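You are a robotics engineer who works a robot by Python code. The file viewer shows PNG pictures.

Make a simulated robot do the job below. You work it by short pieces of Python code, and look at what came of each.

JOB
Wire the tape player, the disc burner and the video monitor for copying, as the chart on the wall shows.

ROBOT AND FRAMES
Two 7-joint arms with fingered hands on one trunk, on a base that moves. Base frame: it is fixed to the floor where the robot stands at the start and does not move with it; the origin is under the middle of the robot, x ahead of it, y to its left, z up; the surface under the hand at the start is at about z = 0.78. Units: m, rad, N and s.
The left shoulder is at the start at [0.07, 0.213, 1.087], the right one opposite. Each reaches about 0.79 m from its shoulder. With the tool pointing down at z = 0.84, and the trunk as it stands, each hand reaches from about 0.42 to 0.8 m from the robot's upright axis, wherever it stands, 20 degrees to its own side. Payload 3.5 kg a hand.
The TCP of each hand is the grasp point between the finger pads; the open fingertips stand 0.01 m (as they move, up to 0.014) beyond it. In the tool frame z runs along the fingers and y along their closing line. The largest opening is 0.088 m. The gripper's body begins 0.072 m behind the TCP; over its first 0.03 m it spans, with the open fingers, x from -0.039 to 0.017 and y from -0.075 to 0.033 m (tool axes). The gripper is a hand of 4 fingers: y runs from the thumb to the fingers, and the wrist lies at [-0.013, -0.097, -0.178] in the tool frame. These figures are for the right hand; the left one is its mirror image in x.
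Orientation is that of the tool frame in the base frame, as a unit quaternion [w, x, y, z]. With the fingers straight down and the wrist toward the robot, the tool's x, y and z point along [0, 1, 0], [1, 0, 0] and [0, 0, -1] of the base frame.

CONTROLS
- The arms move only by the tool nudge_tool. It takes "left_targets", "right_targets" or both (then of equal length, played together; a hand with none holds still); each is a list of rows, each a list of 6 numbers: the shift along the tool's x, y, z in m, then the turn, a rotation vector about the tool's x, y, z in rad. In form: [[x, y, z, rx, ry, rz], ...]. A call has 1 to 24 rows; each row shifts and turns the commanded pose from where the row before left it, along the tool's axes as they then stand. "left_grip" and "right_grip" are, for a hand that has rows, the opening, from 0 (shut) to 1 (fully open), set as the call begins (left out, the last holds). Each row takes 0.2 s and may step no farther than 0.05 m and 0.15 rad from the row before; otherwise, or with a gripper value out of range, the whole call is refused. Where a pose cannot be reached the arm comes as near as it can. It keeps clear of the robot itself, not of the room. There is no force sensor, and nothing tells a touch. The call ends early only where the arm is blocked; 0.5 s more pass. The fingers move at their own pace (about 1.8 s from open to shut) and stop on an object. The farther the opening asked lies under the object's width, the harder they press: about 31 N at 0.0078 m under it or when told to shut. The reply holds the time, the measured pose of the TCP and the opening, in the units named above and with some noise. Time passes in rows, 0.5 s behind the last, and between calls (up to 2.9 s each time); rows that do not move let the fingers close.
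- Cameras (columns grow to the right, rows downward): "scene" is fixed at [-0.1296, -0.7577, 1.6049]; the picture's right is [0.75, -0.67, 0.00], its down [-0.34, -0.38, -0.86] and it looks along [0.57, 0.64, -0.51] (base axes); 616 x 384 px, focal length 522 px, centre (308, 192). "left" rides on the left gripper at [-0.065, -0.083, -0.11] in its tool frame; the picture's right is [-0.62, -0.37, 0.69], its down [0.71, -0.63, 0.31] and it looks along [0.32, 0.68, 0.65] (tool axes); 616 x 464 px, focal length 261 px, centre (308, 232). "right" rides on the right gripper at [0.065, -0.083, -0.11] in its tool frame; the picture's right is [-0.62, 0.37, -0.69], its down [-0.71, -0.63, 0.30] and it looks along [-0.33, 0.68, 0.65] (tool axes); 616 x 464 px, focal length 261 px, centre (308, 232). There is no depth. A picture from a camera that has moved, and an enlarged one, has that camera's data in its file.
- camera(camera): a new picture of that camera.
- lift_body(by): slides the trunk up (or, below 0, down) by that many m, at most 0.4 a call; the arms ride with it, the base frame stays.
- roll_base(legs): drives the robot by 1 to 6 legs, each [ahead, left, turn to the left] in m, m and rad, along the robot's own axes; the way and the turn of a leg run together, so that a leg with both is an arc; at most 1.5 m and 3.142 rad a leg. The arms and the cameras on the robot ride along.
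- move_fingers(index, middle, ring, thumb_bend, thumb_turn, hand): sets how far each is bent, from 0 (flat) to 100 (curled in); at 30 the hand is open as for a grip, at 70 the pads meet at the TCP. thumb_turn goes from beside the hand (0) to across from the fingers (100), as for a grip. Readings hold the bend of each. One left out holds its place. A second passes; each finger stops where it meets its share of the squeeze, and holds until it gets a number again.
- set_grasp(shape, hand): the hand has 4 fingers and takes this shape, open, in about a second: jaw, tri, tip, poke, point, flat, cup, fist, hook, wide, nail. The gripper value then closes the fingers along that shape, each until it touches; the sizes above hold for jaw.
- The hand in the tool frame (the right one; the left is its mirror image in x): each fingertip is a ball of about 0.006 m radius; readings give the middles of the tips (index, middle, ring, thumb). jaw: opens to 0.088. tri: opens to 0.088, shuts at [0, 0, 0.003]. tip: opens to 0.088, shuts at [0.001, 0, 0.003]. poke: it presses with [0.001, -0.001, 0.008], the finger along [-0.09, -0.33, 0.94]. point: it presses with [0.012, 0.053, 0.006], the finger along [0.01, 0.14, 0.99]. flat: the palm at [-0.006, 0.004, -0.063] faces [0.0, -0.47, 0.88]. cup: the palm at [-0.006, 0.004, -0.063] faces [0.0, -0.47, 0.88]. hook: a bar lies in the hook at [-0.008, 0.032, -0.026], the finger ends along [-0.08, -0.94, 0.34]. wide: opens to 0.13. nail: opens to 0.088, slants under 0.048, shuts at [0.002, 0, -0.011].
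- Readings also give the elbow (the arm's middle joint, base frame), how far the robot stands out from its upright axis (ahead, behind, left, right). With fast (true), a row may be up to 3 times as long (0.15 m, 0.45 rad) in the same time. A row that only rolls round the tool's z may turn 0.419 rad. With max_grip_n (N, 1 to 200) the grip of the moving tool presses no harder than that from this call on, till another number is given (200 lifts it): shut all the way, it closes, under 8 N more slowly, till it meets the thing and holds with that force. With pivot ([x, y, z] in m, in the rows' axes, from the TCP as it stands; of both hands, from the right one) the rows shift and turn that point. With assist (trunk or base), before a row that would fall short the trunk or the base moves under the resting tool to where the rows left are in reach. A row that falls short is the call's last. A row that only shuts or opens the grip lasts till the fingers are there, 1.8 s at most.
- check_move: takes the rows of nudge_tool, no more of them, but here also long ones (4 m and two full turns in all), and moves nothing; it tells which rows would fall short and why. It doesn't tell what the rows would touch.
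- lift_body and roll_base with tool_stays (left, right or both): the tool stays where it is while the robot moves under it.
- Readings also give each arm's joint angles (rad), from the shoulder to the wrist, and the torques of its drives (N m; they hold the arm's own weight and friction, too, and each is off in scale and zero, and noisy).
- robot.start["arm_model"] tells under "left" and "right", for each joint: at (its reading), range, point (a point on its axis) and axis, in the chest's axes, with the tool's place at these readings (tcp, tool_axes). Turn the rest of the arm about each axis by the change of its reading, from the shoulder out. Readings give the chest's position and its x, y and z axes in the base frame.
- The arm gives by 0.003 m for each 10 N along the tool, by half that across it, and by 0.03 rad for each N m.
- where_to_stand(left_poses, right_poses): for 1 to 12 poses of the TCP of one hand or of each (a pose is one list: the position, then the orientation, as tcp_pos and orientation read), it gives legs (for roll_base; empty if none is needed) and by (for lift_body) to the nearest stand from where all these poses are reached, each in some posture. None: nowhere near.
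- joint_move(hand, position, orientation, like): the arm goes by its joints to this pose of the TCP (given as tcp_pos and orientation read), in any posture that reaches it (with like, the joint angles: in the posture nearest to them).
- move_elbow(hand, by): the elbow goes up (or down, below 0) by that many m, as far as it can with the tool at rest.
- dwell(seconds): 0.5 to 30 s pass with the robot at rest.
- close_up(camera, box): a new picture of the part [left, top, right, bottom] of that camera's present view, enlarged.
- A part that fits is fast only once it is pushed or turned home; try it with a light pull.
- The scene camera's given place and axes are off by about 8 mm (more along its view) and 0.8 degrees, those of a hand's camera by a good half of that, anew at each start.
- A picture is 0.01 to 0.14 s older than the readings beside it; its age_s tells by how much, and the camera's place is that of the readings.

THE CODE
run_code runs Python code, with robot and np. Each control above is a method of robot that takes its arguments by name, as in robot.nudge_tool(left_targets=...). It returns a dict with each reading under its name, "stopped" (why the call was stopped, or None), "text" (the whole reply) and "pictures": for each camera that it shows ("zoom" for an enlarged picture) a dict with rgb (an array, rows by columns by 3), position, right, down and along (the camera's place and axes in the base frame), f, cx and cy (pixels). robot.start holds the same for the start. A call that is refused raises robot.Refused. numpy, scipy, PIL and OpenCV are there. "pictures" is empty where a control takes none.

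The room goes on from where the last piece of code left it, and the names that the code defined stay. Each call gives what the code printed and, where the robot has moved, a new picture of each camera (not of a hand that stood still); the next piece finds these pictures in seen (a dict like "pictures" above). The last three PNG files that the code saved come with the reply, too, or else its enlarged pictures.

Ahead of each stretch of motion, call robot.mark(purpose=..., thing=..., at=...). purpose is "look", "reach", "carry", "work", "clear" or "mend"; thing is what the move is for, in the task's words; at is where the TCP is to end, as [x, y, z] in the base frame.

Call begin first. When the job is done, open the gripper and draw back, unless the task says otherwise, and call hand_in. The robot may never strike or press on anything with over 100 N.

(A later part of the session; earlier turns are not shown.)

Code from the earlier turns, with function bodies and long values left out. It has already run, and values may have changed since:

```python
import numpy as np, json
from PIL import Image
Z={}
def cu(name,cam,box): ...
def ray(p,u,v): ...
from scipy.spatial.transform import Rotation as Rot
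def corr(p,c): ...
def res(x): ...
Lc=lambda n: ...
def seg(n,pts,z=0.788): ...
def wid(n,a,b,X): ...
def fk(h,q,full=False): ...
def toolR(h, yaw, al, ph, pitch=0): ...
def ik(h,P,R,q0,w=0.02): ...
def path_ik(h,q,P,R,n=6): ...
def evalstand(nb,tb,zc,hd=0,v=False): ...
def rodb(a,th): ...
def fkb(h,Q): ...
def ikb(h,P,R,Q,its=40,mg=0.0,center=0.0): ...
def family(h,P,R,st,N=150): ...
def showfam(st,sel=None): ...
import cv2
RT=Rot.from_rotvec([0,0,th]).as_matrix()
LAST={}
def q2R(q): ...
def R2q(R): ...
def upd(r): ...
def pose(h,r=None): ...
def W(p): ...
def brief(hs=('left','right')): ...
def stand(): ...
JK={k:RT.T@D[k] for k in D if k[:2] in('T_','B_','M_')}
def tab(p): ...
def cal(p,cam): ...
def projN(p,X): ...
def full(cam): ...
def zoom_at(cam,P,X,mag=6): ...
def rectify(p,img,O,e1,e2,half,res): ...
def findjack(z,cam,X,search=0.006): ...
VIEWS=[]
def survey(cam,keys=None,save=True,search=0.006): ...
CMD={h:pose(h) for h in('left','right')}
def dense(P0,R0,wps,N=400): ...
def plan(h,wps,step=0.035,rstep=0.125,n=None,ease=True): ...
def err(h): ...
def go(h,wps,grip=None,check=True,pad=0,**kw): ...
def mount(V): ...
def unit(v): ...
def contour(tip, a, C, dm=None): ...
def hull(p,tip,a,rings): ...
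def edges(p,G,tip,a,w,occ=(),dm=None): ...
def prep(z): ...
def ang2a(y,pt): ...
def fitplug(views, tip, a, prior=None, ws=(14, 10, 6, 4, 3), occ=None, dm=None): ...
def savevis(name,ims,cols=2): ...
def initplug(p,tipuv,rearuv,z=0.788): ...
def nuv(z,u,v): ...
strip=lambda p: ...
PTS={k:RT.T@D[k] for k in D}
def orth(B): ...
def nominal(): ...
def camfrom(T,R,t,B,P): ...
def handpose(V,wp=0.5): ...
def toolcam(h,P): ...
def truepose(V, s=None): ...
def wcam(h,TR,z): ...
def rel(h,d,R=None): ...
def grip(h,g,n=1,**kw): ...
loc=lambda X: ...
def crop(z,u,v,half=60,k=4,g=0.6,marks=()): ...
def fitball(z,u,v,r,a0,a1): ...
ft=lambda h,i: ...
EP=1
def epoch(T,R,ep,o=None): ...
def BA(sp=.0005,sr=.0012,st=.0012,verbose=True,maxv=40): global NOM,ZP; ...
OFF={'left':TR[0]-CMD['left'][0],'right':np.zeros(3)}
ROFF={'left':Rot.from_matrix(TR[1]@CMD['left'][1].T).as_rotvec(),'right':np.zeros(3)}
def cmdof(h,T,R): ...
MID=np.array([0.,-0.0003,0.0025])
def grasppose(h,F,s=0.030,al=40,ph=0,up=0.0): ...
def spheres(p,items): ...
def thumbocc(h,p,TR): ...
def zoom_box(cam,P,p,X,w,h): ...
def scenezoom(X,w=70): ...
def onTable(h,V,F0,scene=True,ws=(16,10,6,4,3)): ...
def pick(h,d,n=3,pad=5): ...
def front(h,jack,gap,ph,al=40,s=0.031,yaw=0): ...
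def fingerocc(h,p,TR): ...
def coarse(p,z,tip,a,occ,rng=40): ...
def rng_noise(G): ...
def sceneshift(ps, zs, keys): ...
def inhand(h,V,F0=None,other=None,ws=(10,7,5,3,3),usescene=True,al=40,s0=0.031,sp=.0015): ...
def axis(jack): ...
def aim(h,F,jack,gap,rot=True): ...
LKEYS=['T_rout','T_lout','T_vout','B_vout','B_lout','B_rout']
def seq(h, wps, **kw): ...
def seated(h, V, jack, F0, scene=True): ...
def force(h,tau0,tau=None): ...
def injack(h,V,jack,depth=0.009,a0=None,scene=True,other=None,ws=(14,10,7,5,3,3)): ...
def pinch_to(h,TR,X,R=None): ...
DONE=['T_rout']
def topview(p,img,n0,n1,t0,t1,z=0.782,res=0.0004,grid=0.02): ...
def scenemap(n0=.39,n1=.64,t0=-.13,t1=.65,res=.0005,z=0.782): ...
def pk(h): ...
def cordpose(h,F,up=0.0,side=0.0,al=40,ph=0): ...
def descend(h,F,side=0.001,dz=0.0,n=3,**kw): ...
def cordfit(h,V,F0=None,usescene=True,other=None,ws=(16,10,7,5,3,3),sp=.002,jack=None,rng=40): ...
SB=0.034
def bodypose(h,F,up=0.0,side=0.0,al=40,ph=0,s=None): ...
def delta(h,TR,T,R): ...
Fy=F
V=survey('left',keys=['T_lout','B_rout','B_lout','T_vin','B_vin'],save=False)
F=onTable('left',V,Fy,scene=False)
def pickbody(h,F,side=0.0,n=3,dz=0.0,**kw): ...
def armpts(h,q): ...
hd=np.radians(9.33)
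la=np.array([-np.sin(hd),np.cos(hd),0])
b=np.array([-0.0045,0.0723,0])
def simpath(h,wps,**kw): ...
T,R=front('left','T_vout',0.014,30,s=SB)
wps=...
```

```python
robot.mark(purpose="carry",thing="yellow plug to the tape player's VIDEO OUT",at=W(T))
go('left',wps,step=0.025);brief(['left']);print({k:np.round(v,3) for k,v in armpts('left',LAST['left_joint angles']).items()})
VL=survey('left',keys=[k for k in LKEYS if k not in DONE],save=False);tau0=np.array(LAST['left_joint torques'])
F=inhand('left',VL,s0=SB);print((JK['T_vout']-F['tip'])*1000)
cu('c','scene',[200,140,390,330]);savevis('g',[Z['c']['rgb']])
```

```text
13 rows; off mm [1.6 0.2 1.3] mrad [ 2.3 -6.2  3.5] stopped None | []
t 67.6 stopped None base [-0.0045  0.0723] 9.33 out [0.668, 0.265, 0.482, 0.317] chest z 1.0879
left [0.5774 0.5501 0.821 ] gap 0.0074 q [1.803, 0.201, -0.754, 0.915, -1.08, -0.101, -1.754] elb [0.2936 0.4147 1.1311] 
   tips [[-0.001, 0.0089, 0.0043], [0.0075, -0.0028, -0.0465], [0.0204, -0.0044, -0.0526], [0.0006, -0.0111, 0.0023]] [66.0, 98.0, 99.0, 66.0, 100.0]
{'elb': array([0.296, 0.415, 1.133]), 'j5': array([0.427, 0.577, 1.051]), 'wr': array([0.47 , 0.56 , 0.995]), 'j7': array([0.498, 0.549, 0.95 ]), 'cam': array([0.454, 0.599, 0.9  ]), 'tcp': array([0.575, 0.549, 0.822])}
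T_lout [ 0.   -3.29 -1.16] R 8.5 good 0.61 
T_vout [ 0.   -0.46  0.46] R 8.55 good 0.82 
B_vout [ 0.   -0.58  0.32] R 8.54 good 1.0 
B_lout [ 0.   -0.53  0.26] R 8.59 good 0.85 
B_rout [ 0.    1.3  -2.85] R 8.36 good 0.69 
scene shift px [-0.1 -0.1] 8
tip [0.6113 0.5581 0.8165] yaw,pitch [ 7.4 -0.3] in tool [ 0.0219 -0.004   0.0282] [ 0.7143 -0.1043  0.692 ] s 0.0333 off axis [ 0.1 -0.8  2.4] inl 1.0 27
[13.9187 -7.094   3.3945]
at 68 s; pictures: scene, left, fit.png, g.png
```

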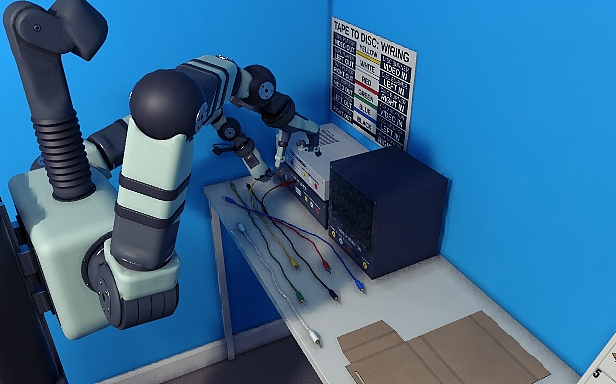

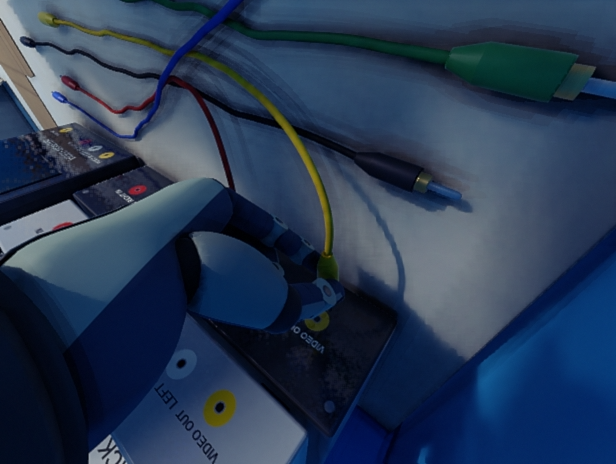

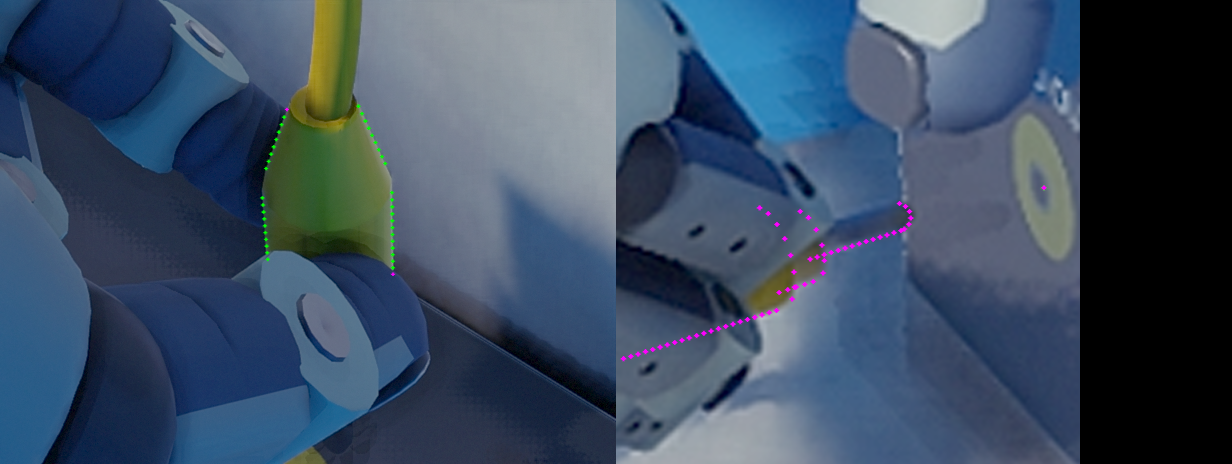

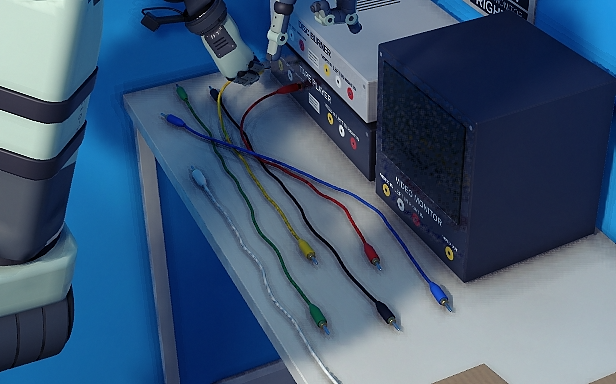

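```python
def survey(cam,keys=None,search=0.004,quiet=False):
    P=full(cam);p=cal(P,cam);H,Wd=P['rgb'].shape[:2];c={}
    for k in keys or [k for k in JK if k not in DONE]:
        X=JK[k];d=X-p['position']
        if d@p['along']<0.05 or abs(unit(d)[0])<0.3:continue
        u,v=projN(p,X);rp=p['f']*0.011/(d@p['along'])
        if not(rp<u<Wd-rp and rp<v<H-rp):continue
        z=zoom_at(cam,P,X,min(6,H/(rp*3.5)));j=findjack(z,cam,X,search)
        if j['good']>(0.78 if k[0]!='M' else 0.7) and abs(j['R']-.00853)<.0002:c[k]=(j,z)
    ob={}
    if c:
        ds={k:c[k][0]['X']-JK[k] for k in c};best=max(c,key=lambda k:c[k][0]['good'])
        for k,(j,z) in c.items():
            if np.linalg.norm(ds[k]-ds[best])<0.0008+0.01*np.linalg.norm(JK[k]-JK[best]):ob[k]=((j['uv']-[z['cx'],z['cy']])/z['f'],j['R']/np.linalg.norm(j['X']-p['position']))
        if not quiet:print(cam,'rings',{k:(np.round(ds[k][1:]*1000,1).tolist(),round(float(c[k][0]['good']),2)) for k in ob})
    else:print(cam,'no rings')
    return dict(cam=cam,P=strip(P),ob=ob,t=LAST['clock'],pose=pose(cam),ep=EP)
# keep only clean, unloaded views for the calibration
for V in VIEWS:
    if V['t']>55 and V['cam']=='left':
        for k in ('T_lout','B_rout') if V is VL else ():V['ob'].pop(k,None)
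VL=survey('left');F=inhand('left',VL,F,s0=SB);print((JK['T_vout']-F['tip'])*1000)
def aim(h,F,jack,gap,rot=True,roll=0.0,off=(0,0,0)):
    ax=axis(jack);c=np.cross(F['a'],ax);Q=Rot.from_rotvec(c/max(np.linalg.norm(c),1e-9)*np.arcsin(np.linalg.norm(c))*rot).as_matrix()
    Q=Rot.from_rotvec(ax*np.radians(roll)*(1 if h=='left' else -1)).as_matrix()@Q
    T,R=F['TR'];Tn=JK[jack]-gap*ax+Q@(T-F['tip'])+np.array(off)
    return CMD[h][0]+(Tn-T),Q@CMD[h][1]
w=aim('left',F,'T_vout',0.0035,roll=6);simpath('left',[w],n=3);
```

```text
left rings {'T_rin': ([-0.0, 0.3], 1.0), 'T_vout': ([-0.5, 0.5], 0.84), 'B_vout': ([-0.6, 0.3], 1.0), 'B_lout': ([-0.5, 0.3], 0.85)}
scene shift px [-0.1 -0.1] 8
tip [0.6113 0.5581 0.8165] yaw,pitch [ 7.4 -0.4] in tool [ 0.0219 -0.004   0.0282] [ 0.7143 -0.1045  0.692 ] s 0.0334 off axis [ 0.1 -0.7  2.5] inl 1.0 27
[13.8865 -7.1089  3.4007]
max t {'elb': np.float64(0.416), 'j5': np.float64(0.576), 'wr': np.float64(0.559), 'j7': np.float64(0.548), 'cam': np.float64(0.604), 'tcp': np.float64(0.549)} min cam z 0.901 err 0.0 q end [ 1.77  0.19 -0.79  0.83 -1.08 -0.13 -1.83]
every row is in reach
at 68 s; pictures: scene, fit.png
```

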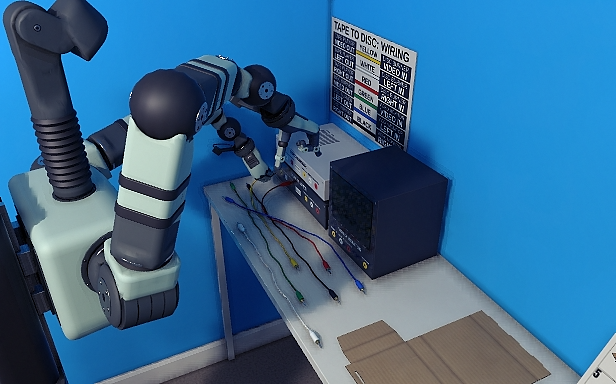

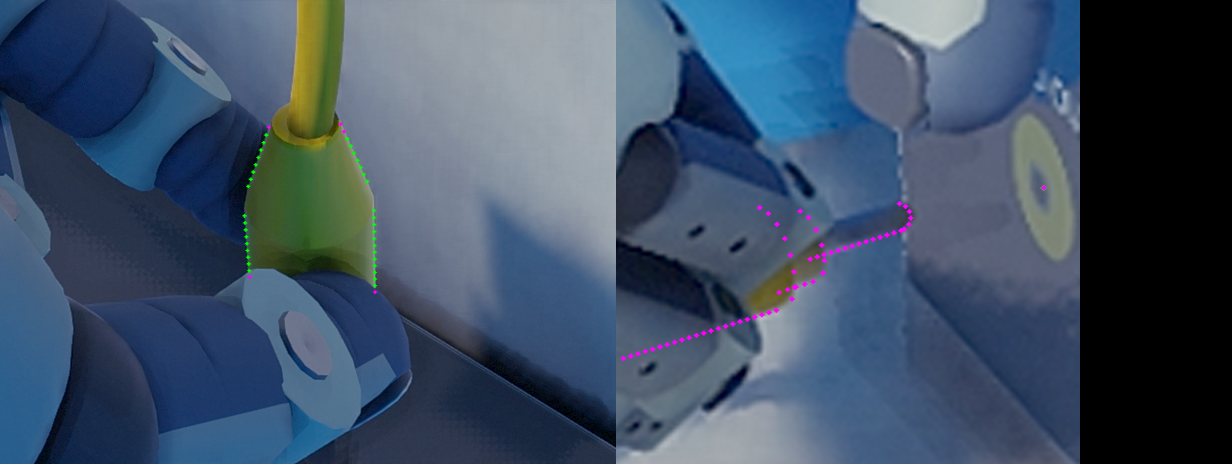

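```python
robot.mark(purpose="work",thing="yellow plug into the tape player's VIDEO OUT",at=W(JK['T_vout']+[-.03,0,.003]))
go('left',[w],n=3);F0=F
def carryover(h,V,F0,jack):
    TR=truepose(V);F=dict(F0);F['TR']=TR;F['tip']=TR[0]+TR[1]@F0['tl'];F['a']=TR[1]@F0['al'];print('carried over: jack-tip',np.round((JK[jack]-F['tip'])*1000,2));return F
VL=survey('left');Fc=carryover('left',VL,F0,'T_vout');F=inhand('left',VL,F0,s0=SB);print((JK['T_vout']-F['tip'])*1000);tau0=np.array(LAST['left_joint torques'])
```

```text
3 rows; off mm [ 1.1 -0.8  0.4] mrad [ 2.2  0.  -0.5] stopped None | []
left rings {'B_vout': ([0.7, -1.4], 1.0), 'B_lout': ([0.8, -1.4], 1.0)}
carried over: jack-tip [3.72 0.9  0.07]
scene shift px [-0.1 -0.2] 8
tip [0.6215 0.549  0.8191] yaw,pitch [-2.3 -2.6] in tool [ 0.0221 -0.0027  0.0283] [ 0.7134 -0.0482  0.6991] s 0.0335 off axis [ 0.  -1.6  2.4] inl 0.91 47
[3.6844 1.976  0.7943]
at 69 s; pictures: scene, left, fit.png
```

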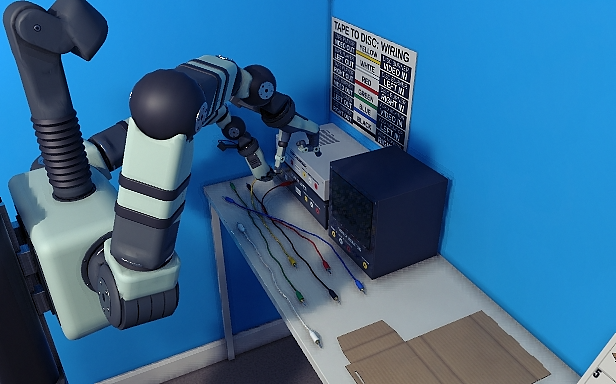

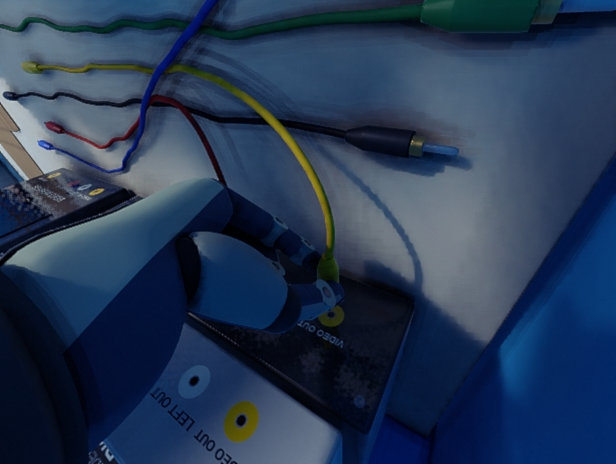

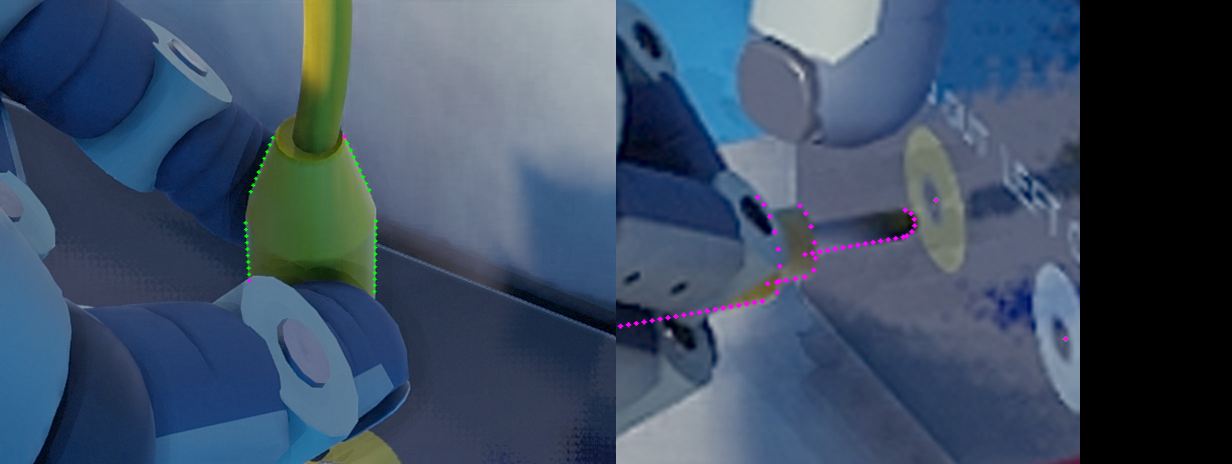

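```python
go('left',[aim('left',F,'T_vout',0.0022)],n=2);F0=F
VL=survey('left');Fc=carryover('left',VL,F0,'T_vout');F=inhand('left',VL,F0,s0=SB);print((JK['T_vout']-F['tip'])*1000);tau0=np.array(LAST['left_joint torques'])
```

```text
2 rows; off mm [-0.1 -0.7  1.1] mrad [ 3.6 -4.4  0.1] stopped None | []
left rings {'B_vout': ([-0.9, -0.8], 1.0), 'B_lout': ([-0.9, -0.8], 1.0)}
carried over: jack-tip [ 3.43 -0.2  -0.8 ]
scene shift px [ 0.  -0.2] 8
tip [0.6221 0.5514 0.8202] yaw,pitch [0.9 0.9] in tool [ 0.022  -0.0025  0.029 ] [ 0.7134 -0.0647  0.6977] s 0.0342 off axis [-0.  -0.7  1.7] inl 1.0 44
[ 3.089  -0.403  -0.2438]
at 70 s; pictures: scene, left, fit.png
```

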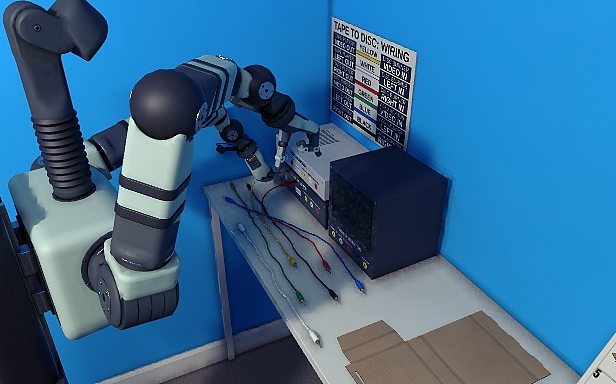

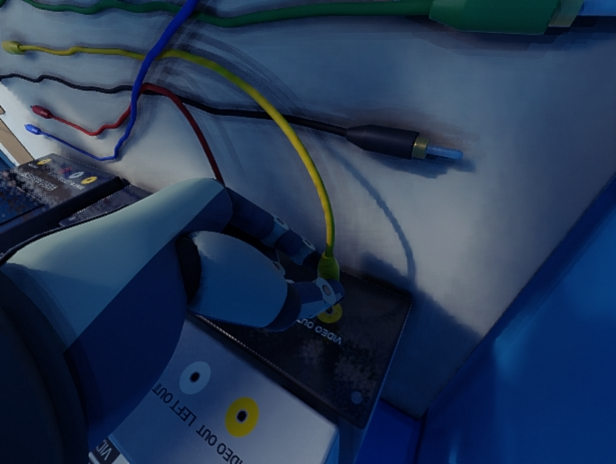

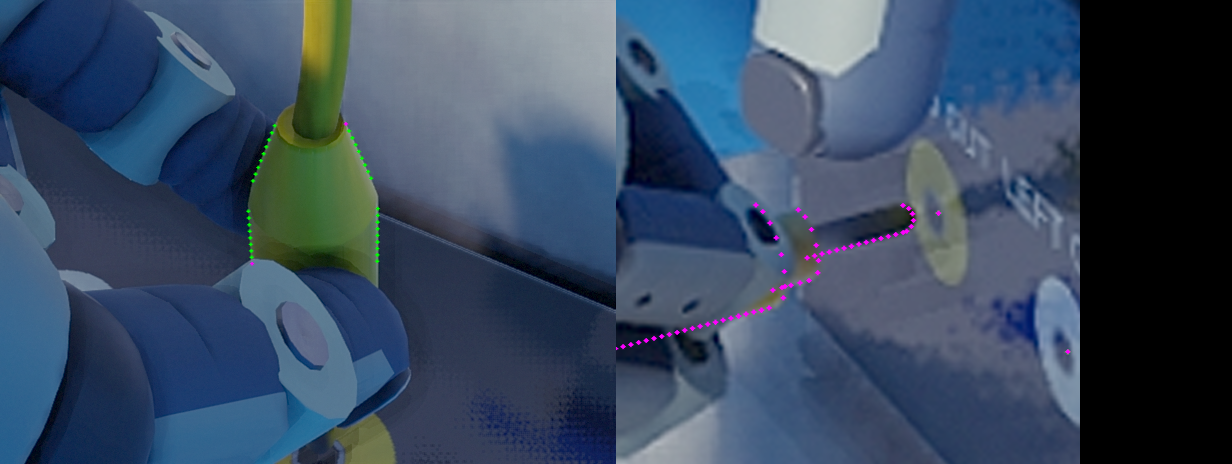

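```python
def stage1(h,F,jack,to=-0.011,off=(0,0,0)):
    g0=(JK[jack]-F['tip'])@axis(jack);gs=np.linspace(min(g0-0.0015,0.001),to,5)
    seq(h,[aim(h,F,jack,g,rot=False,off=np.array(off)*(i>0)) for i,g in enumerate(gs)]);print('force',force(h,tau0)[0])
    V=survey(h);return V,seated(h,V,jack,F)
VL,F2=stage1('left',F,'T_vout')
```

```text
5 rows; off mm [-0.  -0.9  3.1] mrad [ 3.7 -2.6  0.5] stopped None tau [15.58, -0.69, -2.04, -3.32, 0.25, 0.28, -0.02] tips [-0.0008  0.0042  0.0025] [ 0.     -0.0065  0.0026]
force [ 1.4022  1.3966 -1.7072]
left rings {'T_rin': ([-0.7, 1.5], 1.0), 'B_vout': ([-0.7, 1.4], 1.0), 'B_lout': ([-0.8, 1.4], 1.0)}
depth mm 2.1 yaw,pitch [-1.4 -2.4] in tool [ 0.0147 -0.0025  0.0231] hand [0.6005 0.5465 0.8237] pinch-jack [-23.2  -2.4   2.8] inl 0.7 37
at 71 s; pictures: scene, left, fit.png
```

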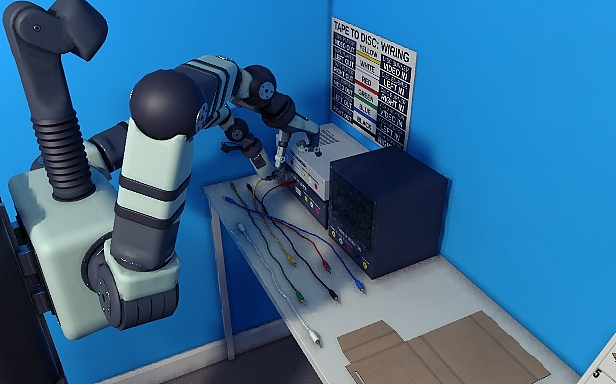

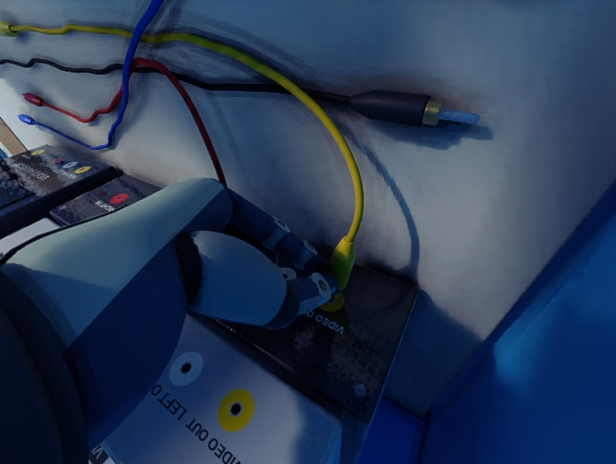

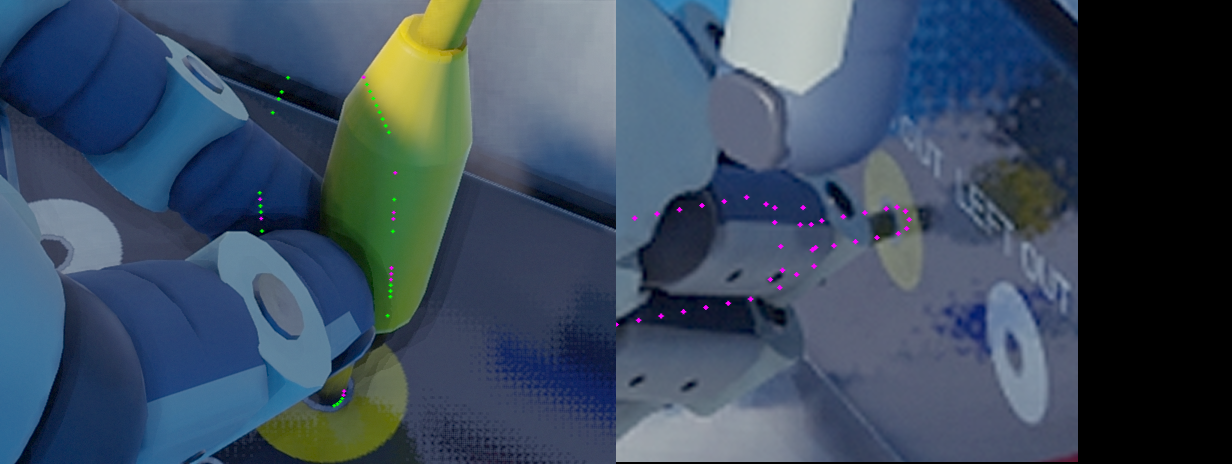

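```python
def injack2(h,V,jack,inits,scene=False):
    TR=truepose(V);J=JK[jack];ax=axis(jack);P=full(h);z=zoom_box(h,P,wcam(h,TR,P),J-0.024*ax,130,98);p=wcam(h,TR,z);oc=thumbocc(h,p,TR)+[spheres(p,[(J+.0015*ax,.0018),(J+.014*ax,.0022)])]
    def prior(t,a):d=J-t;return (d-(d@a)*a)/.0004
    G=cv2.GaussianBlur(prep(z),(0,0),1.5);gx=cv2.Sobel(G,cv2.CV_32F,1,0)/8;gy=cv2.Sobel(G,cv2.CV_32F,0,1)/8;sc=[]
    for d,y,pt in inits:
        a=ang2a(np.radians(y),np.radians(pt));X,T,O,part=contour(J+d*a,a,p['position']);k=part>=2;X=X[k];T=T[k];uv=projN(p,X);t=projN(p,X+1e-4*T)-uv;n=np.c_[-t[:,1],t[:,0]];n/=np.linalg.norm(n,axis=1)[:,None]
        x=np.clip(uv[:,0].astype(int),0,615);yy=np.clip(uv[:,1].astype(int),0,463);sc.append(np.minimum(np.linalg.norm(gx[yy,x]*n[:,:1]+gy[yy,x]*n[:,1:],axis=1),4).mean())
    d,y,pt=inits[int(np.argmax(sc))];a=ang2a(np.radians(y),np.radians(pt))
    F=fitplug([(p,z)],J+d*a,a,ws=(8,5,3,3),occ=[oc],prior=prior);F['TR']=TR;F['tl']=TR[1].T@(F['tip']-TR[0]);F['al']=TR[1].T@F['a'];F['depth']=(F['tip']-J)@ax
    m=TR[0]+TR[1]@(0.5*(ft(h,0)+ft(h,3)));e=m-F['tip']
    print('depth mm',round(F['depth']*1000,1),'yaw,pitch',np.round(np.degrees([np.arctan2(F['a'][1],F['a'][0]),np.arcsin(F['a'][2])]),1),'hand',TR[0],'pinch s',round(-e@F['a']*1000,1),'pinch off axis',np.round((e-(e@F['a'])*F['a'])*1000,1),'true-cmd',np.round((TR[0]-CMD[h][0])*1000,1),'inl',round(F['inl'],2),F['n'])
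    zs=scenezoom(J,70);ps=cal(zs,'scene');u,v=projN(ps,J-0.012*ax);X=contour(F['tip'],F['a'],ps['position'])[0]
    savevis('fit',[F['vis'][0],crop(zs,u,v,77,3,marks=[(*q,.15) for q in projN(ps,X)[::3]])],3);return F
GRID=[(d/1000,y,p) for d in np.arange(0,14.1,1) for y in np.arange(-14,14.1,1.5) for p in np.arange(-9,14.1,1.5)]
F2=injack2('left',VL,'T_vout',GRID)
```

```text
depth mm 2.2 yaw,pitch [-7.3  8.4] hand [0.6005 0.5465 0.8237] pinch s 24.1 pinch off axis [-1.7 -5.7  6.4] true-cmd [-0.6 -0.3  2.2] inl 0.94 64
at 71 s; pictures: fit.png
```

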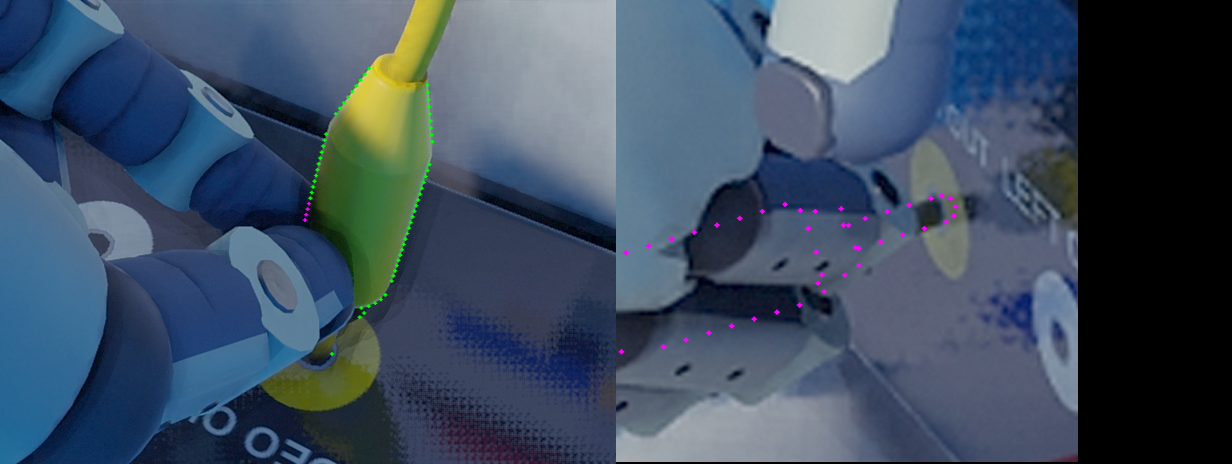

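```python
robot.mark(purpose="mend",thing="yellow plug in the tape player's VIDEO OUT",at=W(JK['T_vout']+[-.057,0,.003]))
seq('left',[rel('left',[0,0,0])]*2+[rel('left',[-.006,0,0]),rel('left',[-.016,0.0005,-.0005]),rel('left',[-.026,0.001,-.001])],left_grip=0.19)
VL=survey('left');F2=injack2('left',VL,'T_vout',GRID)
```

```text
5 rows; off mm [-1.1 -0.3  2.3] mrad [ 3.7 -2.6  0.5] stopped None tau [15.22, -0.81, -2.24, -3.31, -0.05, 0.17, 0.06] tips [-0.0003  0.0144  0.0048] [ 0.0004 -0.0149  0.0024]
left rings {'B_vout': ([1.5, 0.5], 1.0), 'B_lout': ([1.8, 0.5], 1.0)}
depth mm 6.6 yaw,pitch [-7.4 18.6] hand [0.5745 0.5477 0.8229] pinch s 51.8 pinch off axis [-6.1 -7.1 15.3] true-cmd [-0.6 -0.1  2.4] inl 0.52 23
at 73 s; pictures: scene, left, fit.png
```

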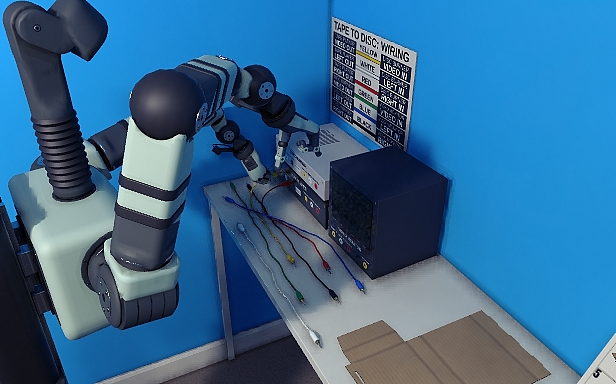

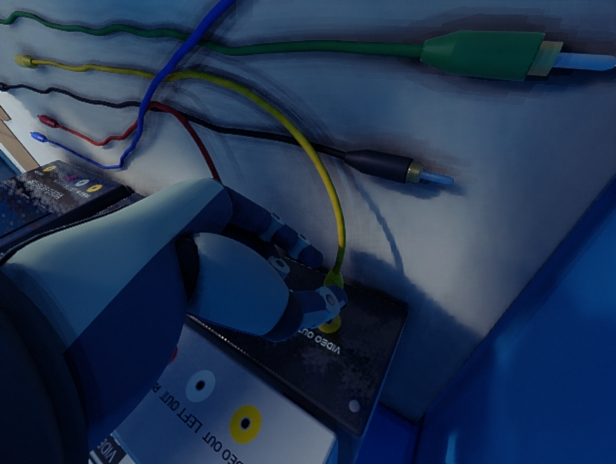

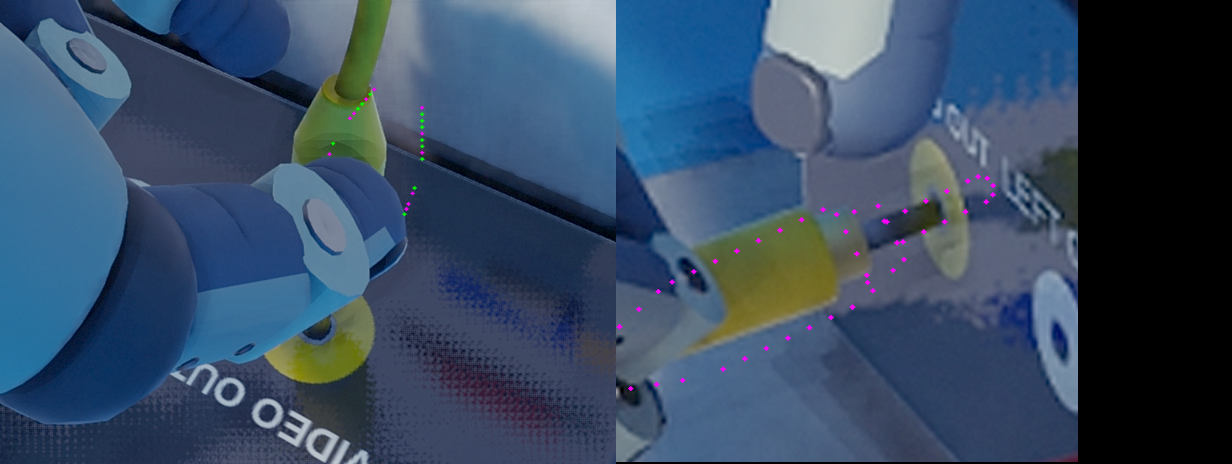

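```python
def maskof(shape,occ):
    M=np.zeros(shape[:2],'u1')
    for o in occ:cv2.fillConvexPoly(M,o.reshape(-1,2).round().astype('i4'),1)
    return cv2.dilate(M,np.ones((5,5),'u1'))>0
def gridscore(vs,oc,cands):
    S=np.zeros(len(cands));pre=[]
    for (p,z),o in zip(vs,oc):
        G=cv2.GaussianBlur(prep(z),(0,0),1.5);pre.append((p,cv2.Sobel(G,cv2.CV_32F,1,0)/8,cv2.Sobel(G,cv2.CV_32F,0,1)/8,maskof(G.shape,o)))
    for i,(tip,a) in enumerate(cands):
        for p,gx,gy,M in pre:
            X,T,O,part=contour(tip,a,p['position']);uv=projN(p,X);t=projN(p,X+1e-4*T)-uv;n=np.c_[-t[:,1],t[:,0]];n/=np.linalg.norm(n,axis=1)[:,None]
            x=np.clip(uv[:,0].astype(int),0,M.shape[1]-1);y=np.clip(uv[:,1].astype(int),0,M.shape[0]-1)
            g=np.minimum(np.linalg.norm(gx[y,x]*n[:,:1]+gy[y,x]*n[:,1:],axis=1),4);g[M[y,x]]=1.0;S[i]+=g.mean()
    return S
def injack2(h,V,jack,depths,span=9,scene=True,other=None,c=(0,0)):
    TR=truepose(V);J=JK[jack];ax=axis(jack);P=full(h);z=zoom_box(h,P,wcam(h,TR,P),J-0.026*ax,130,98);p=wcam(h,TR,z)
    hid=lambda p:[spheres(p,[(J+.0015*ax,.0018),(J+.014*ax,.0022)])]
    vs=[(p,z)];oc=[thumbocc(h,p,TR)+hid(p)]
    if scene:zs=scenezoom(J-0.01*ax,90);ps=sceneshift(cal(zs,'scene'),zs,[k for k in JK if k!=jack and k not in DONE]);vs.append((ps,zs));oc.append(fingerocc(h,ps,TR)+hid(ps)+thumbocc(h,ps,TR)*(h=='right'))
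    if other is not None:
        o=other['cam'];TO=truepose(other);Po=full(o);zo=zoom_box(o,Po,wcam(o,TO,Po),J-0.015*ax,103,78);po=wcam(o,TO,zo);vs.append((po,zo));oc.append(fingerocc(h,po,TR)+hid(po))
    y0=np.degrees(np.arctan2(ax[1],ax[0]))
    cands=[(J+d/1000*a,a) for d in depths for y in np.arange(-span,span+.1,1.5) for pt in np.arange(-span,span+.1,1.5) for a in[ang2a(np.radians(y0+y+c[0]),np.radians(pt+c[1]))]]
    tip,a=cands[int(gridscore(vs,oc,cands).argmax())]
    def prior(t,a):d=J-t;return (d-(d@a)*a)/.0004
    F=fitplug(vs,tip,a,ws=(6,4,3,3),occ=oc,prior=prior);F['TR']=TR;F['tl']=TR[1].T@(F['tip']-TR[0]);F['al']=TR[1].T@F['a'];F['depth']=(F['tip']-J)@ax
    m=TR[0]+TR[1]@(0.5*(ft(h,0)+ft(h,3)));e=m-F['tip']
    print('depth mm',round(F['depth']*1000,1),'yaw,pitch',np.round(np.degrees([np.arctan2(F['a'][1],F['a'][0]),np.arcsin(F['a'][2])]),1),'hand',TR[0],'pinch s',round(-e@F['a']*1000,1),'pinch off axis',np.round((e-(e@F['a'])*F['a'])*1000,1),'true-cmd',np.round((TR[0]-CMD[h][0])*1000,1),'inl',round(F['inl'],2),F['n'])
    ims=[F['vis'][0]]
    for pp,zz in vs[1:]:u,v=projN(pp,J-0.014*ax);X=contour(F['tip'],F['a'],pp['position'])[0];ims.append(crop(zz,u,v,77,3,marks=[(*q,.15) for q in projN(pp,X)[::3]]))
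    savevis('fit',ims,3);return F
F2=injack2('left',VL,'T_vout',[0,1,2,3,4],c=(0,4))
```

```text
scene shift px [-0.3 -0. ] 6
depth mm 2.7 yaw,pitch [-1.5  7.8] hand [0.5745 0.5477 0.8229] pinch s 50.1 pinch off axis [-1.2 -3.1  7.9] true-cmd [-0.6 -0.1  2.4] inl 0.99 70
at 73 s; pictures: fit.png
```

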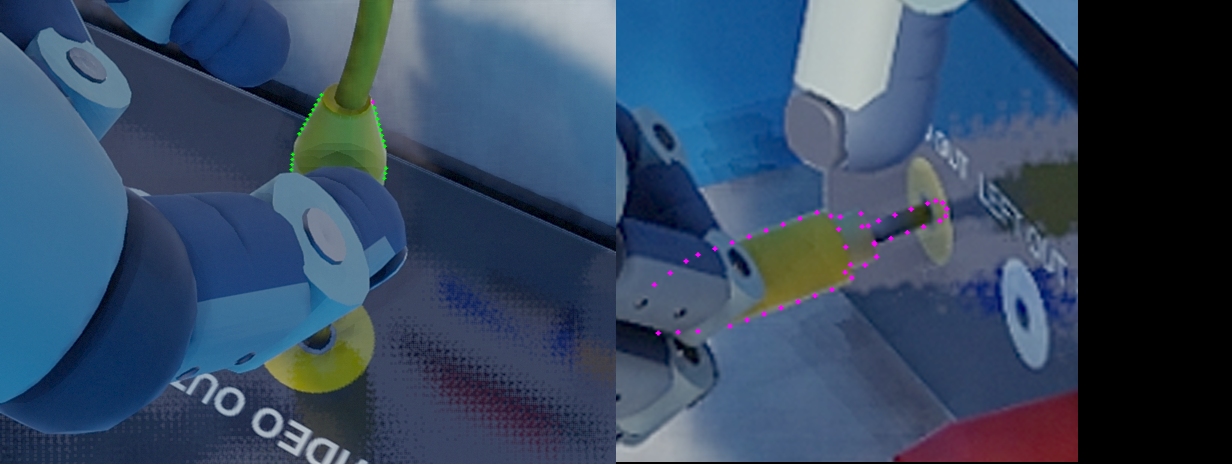

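```python
def tocord(h,F,s=0.0565):
    X=F['tip']-s*F['a']+[0,0,-.0002];T,R=F['TR'];return CMD[h][0]+(X-R@pk(h)-T),CMD[h][1]
w=tocord('left',F2);print((w[0]-CMD['left'][0])*1000)
mid=(CMD['left'][0]+(w[0]-CMD['left'][0])*[1,.4,.4],w[1])
seq('left',[mid,w,w]);VL=survey('left');F2=injack2('left',VL,'T_vout',[2,3],span=3,c=(-1.5,7.5));w=tocord('left',F2);print((w[0]-CMD['left'][0])*1000)
```

```text
[-4.5291  1.6445 -9.5089]
3 rows; off mm [-0.3 -0.7  0.6] mrad [ 3.7 -2.6  0.5] stopped None tau [15.25, -1.34, -2.16, -2.9, -0.04, 0.33, 0.09] tips [-0.0003  0.0144  0.0048] [ 0.0004 -0.0149  0.0024]
left rings {'T_vout': ([-1.3, -0.2], 0.83), 'B_lout': ([-1.6, 0.2], 1.0)}
scene shift px [-0.3 -0. ] 6
depth mm 2.6 yaw,pitch [-1.1  8.1] hand [0.5699 0.5495 0.8116] pinch s 56.2 pinch off axis [ 0.3 -1.2 -2.4] true-cmd [-0.6  0.   0.5] inl 1.0 87
[ 0.0085 -0.3923  1.6212]
at 74 s; pictures: scene, left, fit.png
```

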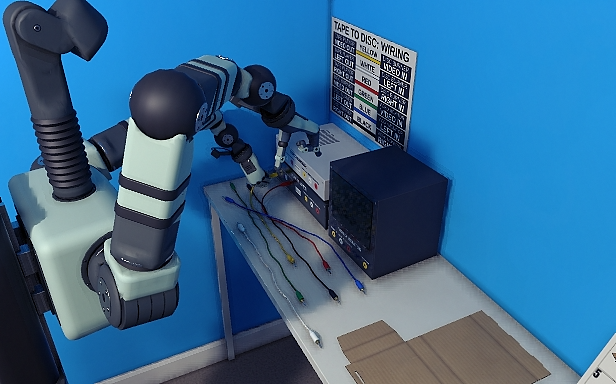

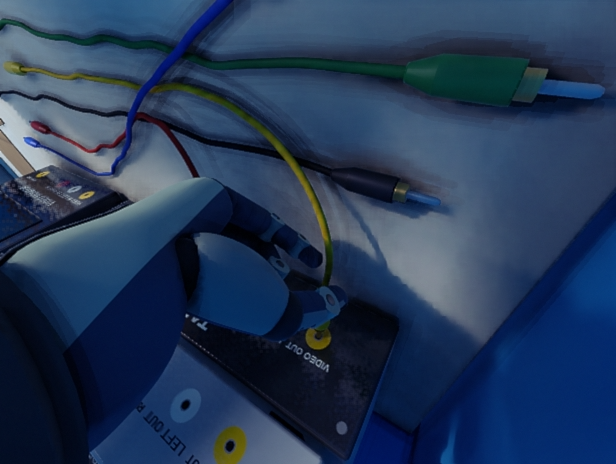

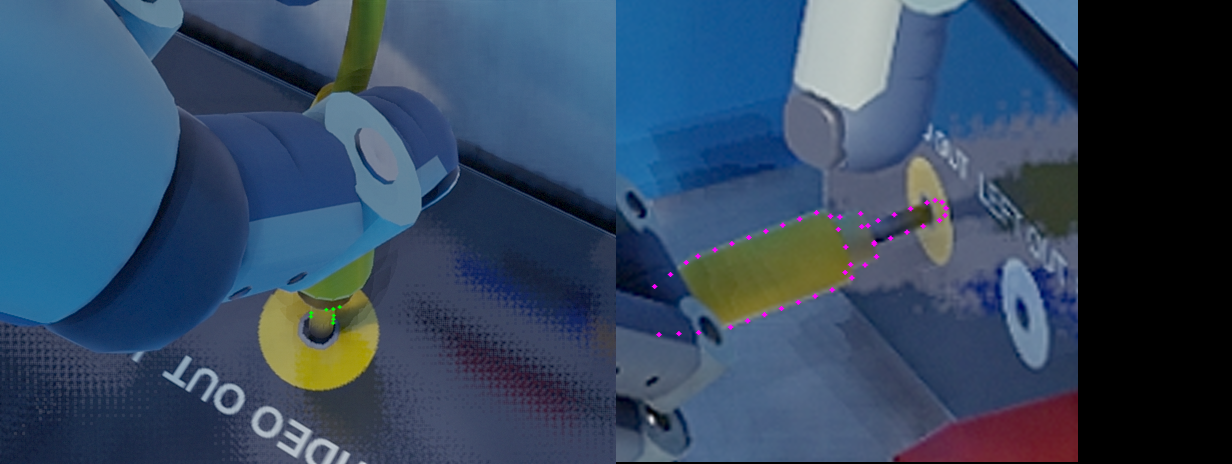

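```python
robot.mark(purpose="work",thing="yellow plug home in the tape player's VIDEO OUT",at=W(JK['T_vout']+[-.042,0,.003]))
seq('left',[w]*5,left_grip=0.0,max_grip_n=10)
ax=axis('T_vout');X=F2['tip']-0.0565*F2['a'];e=JK['T_vout']-X;lat=e-(e@ax)*ax;print(lat)
seq('left',[rel('left',lat*k+ax*d) for k,d in((.5,.001),(1,.003),(1,.006),(1,.009))]);print('force',force('left',tau0)[0])
VL=survey('left');F2=injack2('left',VL,'T_vout',[3,5,6,7,8,9,10],span=6)
```

```text
5 rows; off mm [-0.4 -0.1  1.3] mrad [ 1.9 -4.3 -0.7] stopped None tau [14.96, -0.59, -2.28, -3.07, -0.03, 0.02, 0.09] tips [-0.0051  0.0044  0.0043] [-0.0021 -0.0066  0.0035]
[ 0.     -0.0015  0.008 ]
4 rows; off mm [-4.5  0.1  0.2] mrad [ 0.  -0.2  2.9] stopped None tau [17.56, -2.99, -1.37, -5.18, 0.1, 1.34, -0.19] tips [-0.0019  0.0051  0.0039] [ 0.     -0.0069  0.0031]
force [ 6.4448  0.0755 -0.4798]
left rings {'T_vout': ([0.1, 1.0], 0.85), 'B_vout': ([0.1, 1.0], 1.0), 'B_lout': ([0.1, 1.0], 1.0)}
scene shift px [-0.3 -0. ] 6
depth mm 7.7 yaw,pitch [0.9 2.4] hand [0.5754 0.5481 0.8216] pinch s 55.6 pinch off axis [-0.1  0.4  1.8] true-cmd [-4.1  0.5  1. ] inl 0.99 69
at 77 s; pictures: scene, left, fit.png
```

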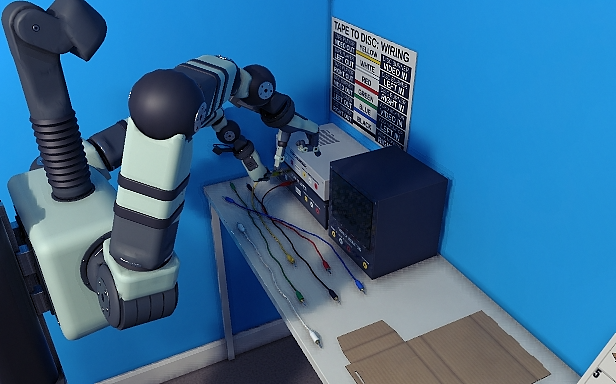

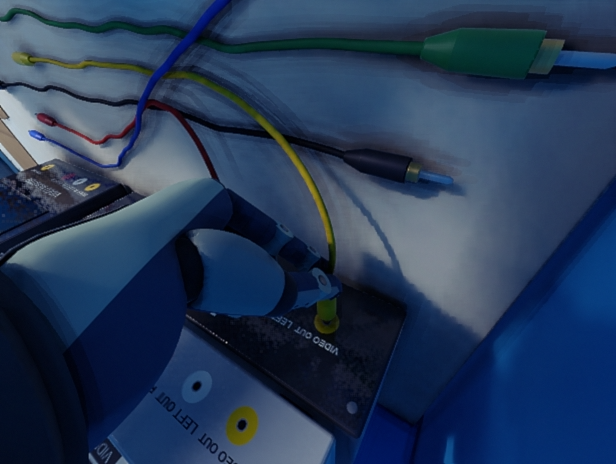

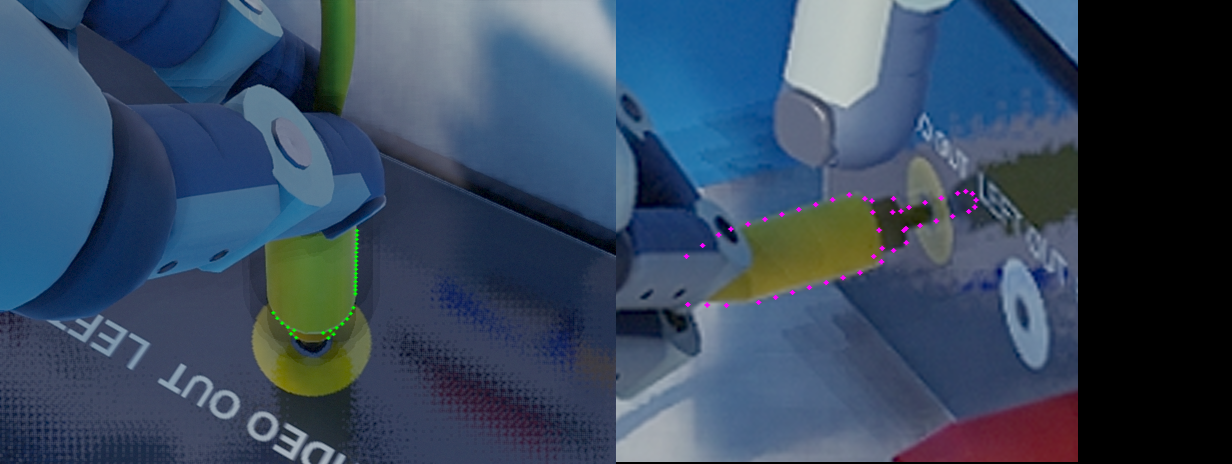

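```python
seq('left',[rel('left',np.array([0,.0005,.0014])*k+ax*d) for k,d in((.6,.002),(1,.005),(1,.008),(1,.0105),(1,.0125))]);print('force',force('left',tau0)[0])
VL=survey('left');F2=injack2('left',VL,'T_vout',[9,10,11,12,13,14],span=4.5)
```

```text
5 rows; off mm [-8.9  0.9  1.9] mrad [-0.5  5.8  4.8] stopped None tau [19.71, -4.58, -0.44, -8.55, 0.44, 2.88, -0.4] tips [-0.0013  0.0055  0.0043] [-0.0004 -0.0076  0.0028]
force [14.582  -0.2354  1.0288]
left rings {'T_vout': ([-1.2, 0.8], 0.82), 'B_vout': ([-1.1, 0.9], 1.0), 'B_lout': ([-1.1, 1.0], 1.0)}
scene shift px [-0.3 -0. ] 6
depth mm 13.5 yaw,pitch [-0.4  0. ] hand [0.5835 0.5494 0.8239] pinch s 53.3 pinch off axis [0.  0.5 1.8] true-cmd [-8.5  1.2  1.9] inl 1.0 52
at 79 s; pictures: scene, left, fit.png
```

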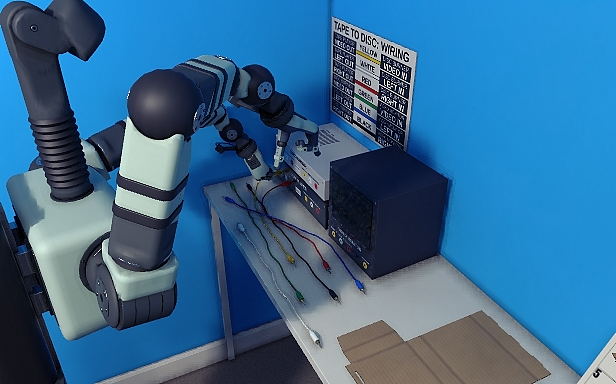

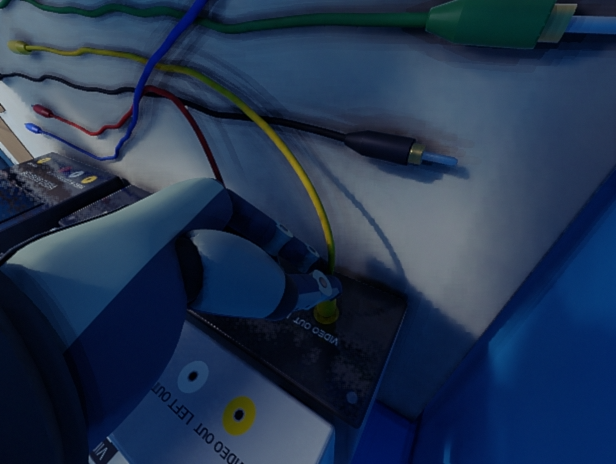

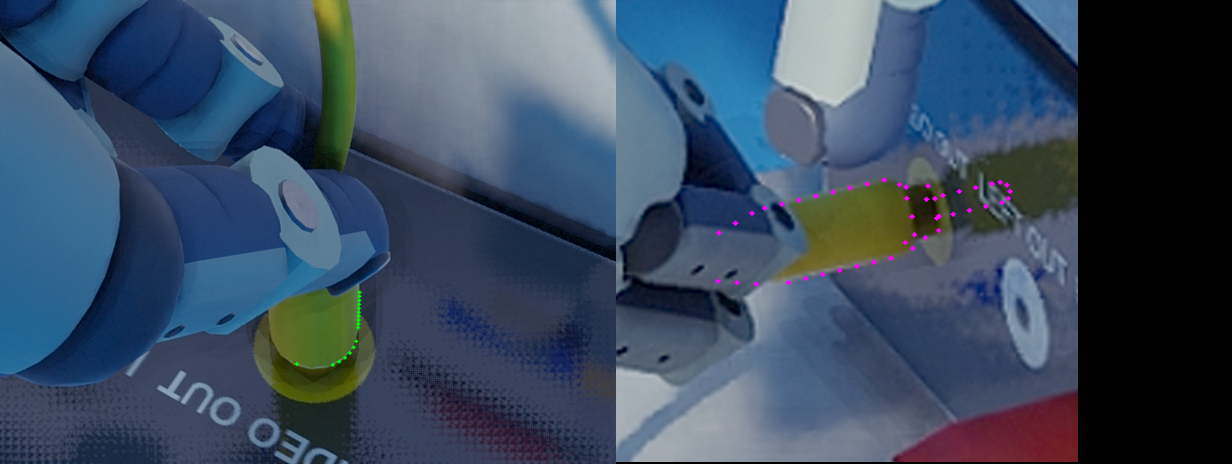

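```python
seq('left',[rel('left',ax*d) for d in(-.005,-.010,-.0145)]);print('force',force('left',tau0)[0])
VL=survey('left');F2=injack2('left',VL,'T_vout',[12,13,14],span=3)
p=cal(Z['ch1'],'scene');print(PTS['chartBL'])
for uv in((64,60),(57,300),(70,10)):
    o,d=ray(p,*uv);print([o+d*(n-o[0])/d[0] for n in(0.838,0.845)])
Image.fromarray(scenemap()).save('map.png')
cu('w','scene',[310,20,360,120]);savevis('g',[Z['w']['rgb']])
```

```text
3 rows; off mm [ 0.9 -2.4  1.6] mrad [ 2.5 -3.7 -2.4] stopped None tau [15.15, -0.99, -2.28, -2.22, -0.33, -0.36, 0.12] tips [-0.0028  0.0058  0.0037] [-0.0014 -0.0074  0.0038]
force [-3.2325 -0.1927 -0.9775]
left rings {'T_vout': ([-0.1, 0.6], 0.86), 'B_vout': ([-0.1, 0.3], 1.0), 'B_lout': ([0.1, 0.3], 1.0)}
scene shift px [-0.3 -0.1] 6
depth mm 13.4 yaw,pitch [2.  0.1] hand [0.5791 0.5473 0.824 ] pinch s 58.3 pinch off axis [-0.   0.9  1.1] true-cmd [ 1.6 -0.8  2. ] inl 1.0 61
[0.842  0.6369 0.9533]
[array([0.838 , 0.636 , 1.2271]), array([0.845 , 0.6489, 1.2235])]
[array([0.838 , 0.6401, 1.0912]), array([0.845 , 0.6531, 1.0864])]
[array([0.838, 0.63 , 1.255]), array([0.845 , 0.6429, 1.2516])]
at 80 s; pictures: scene, left, fit.png, map.png, g.png
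```

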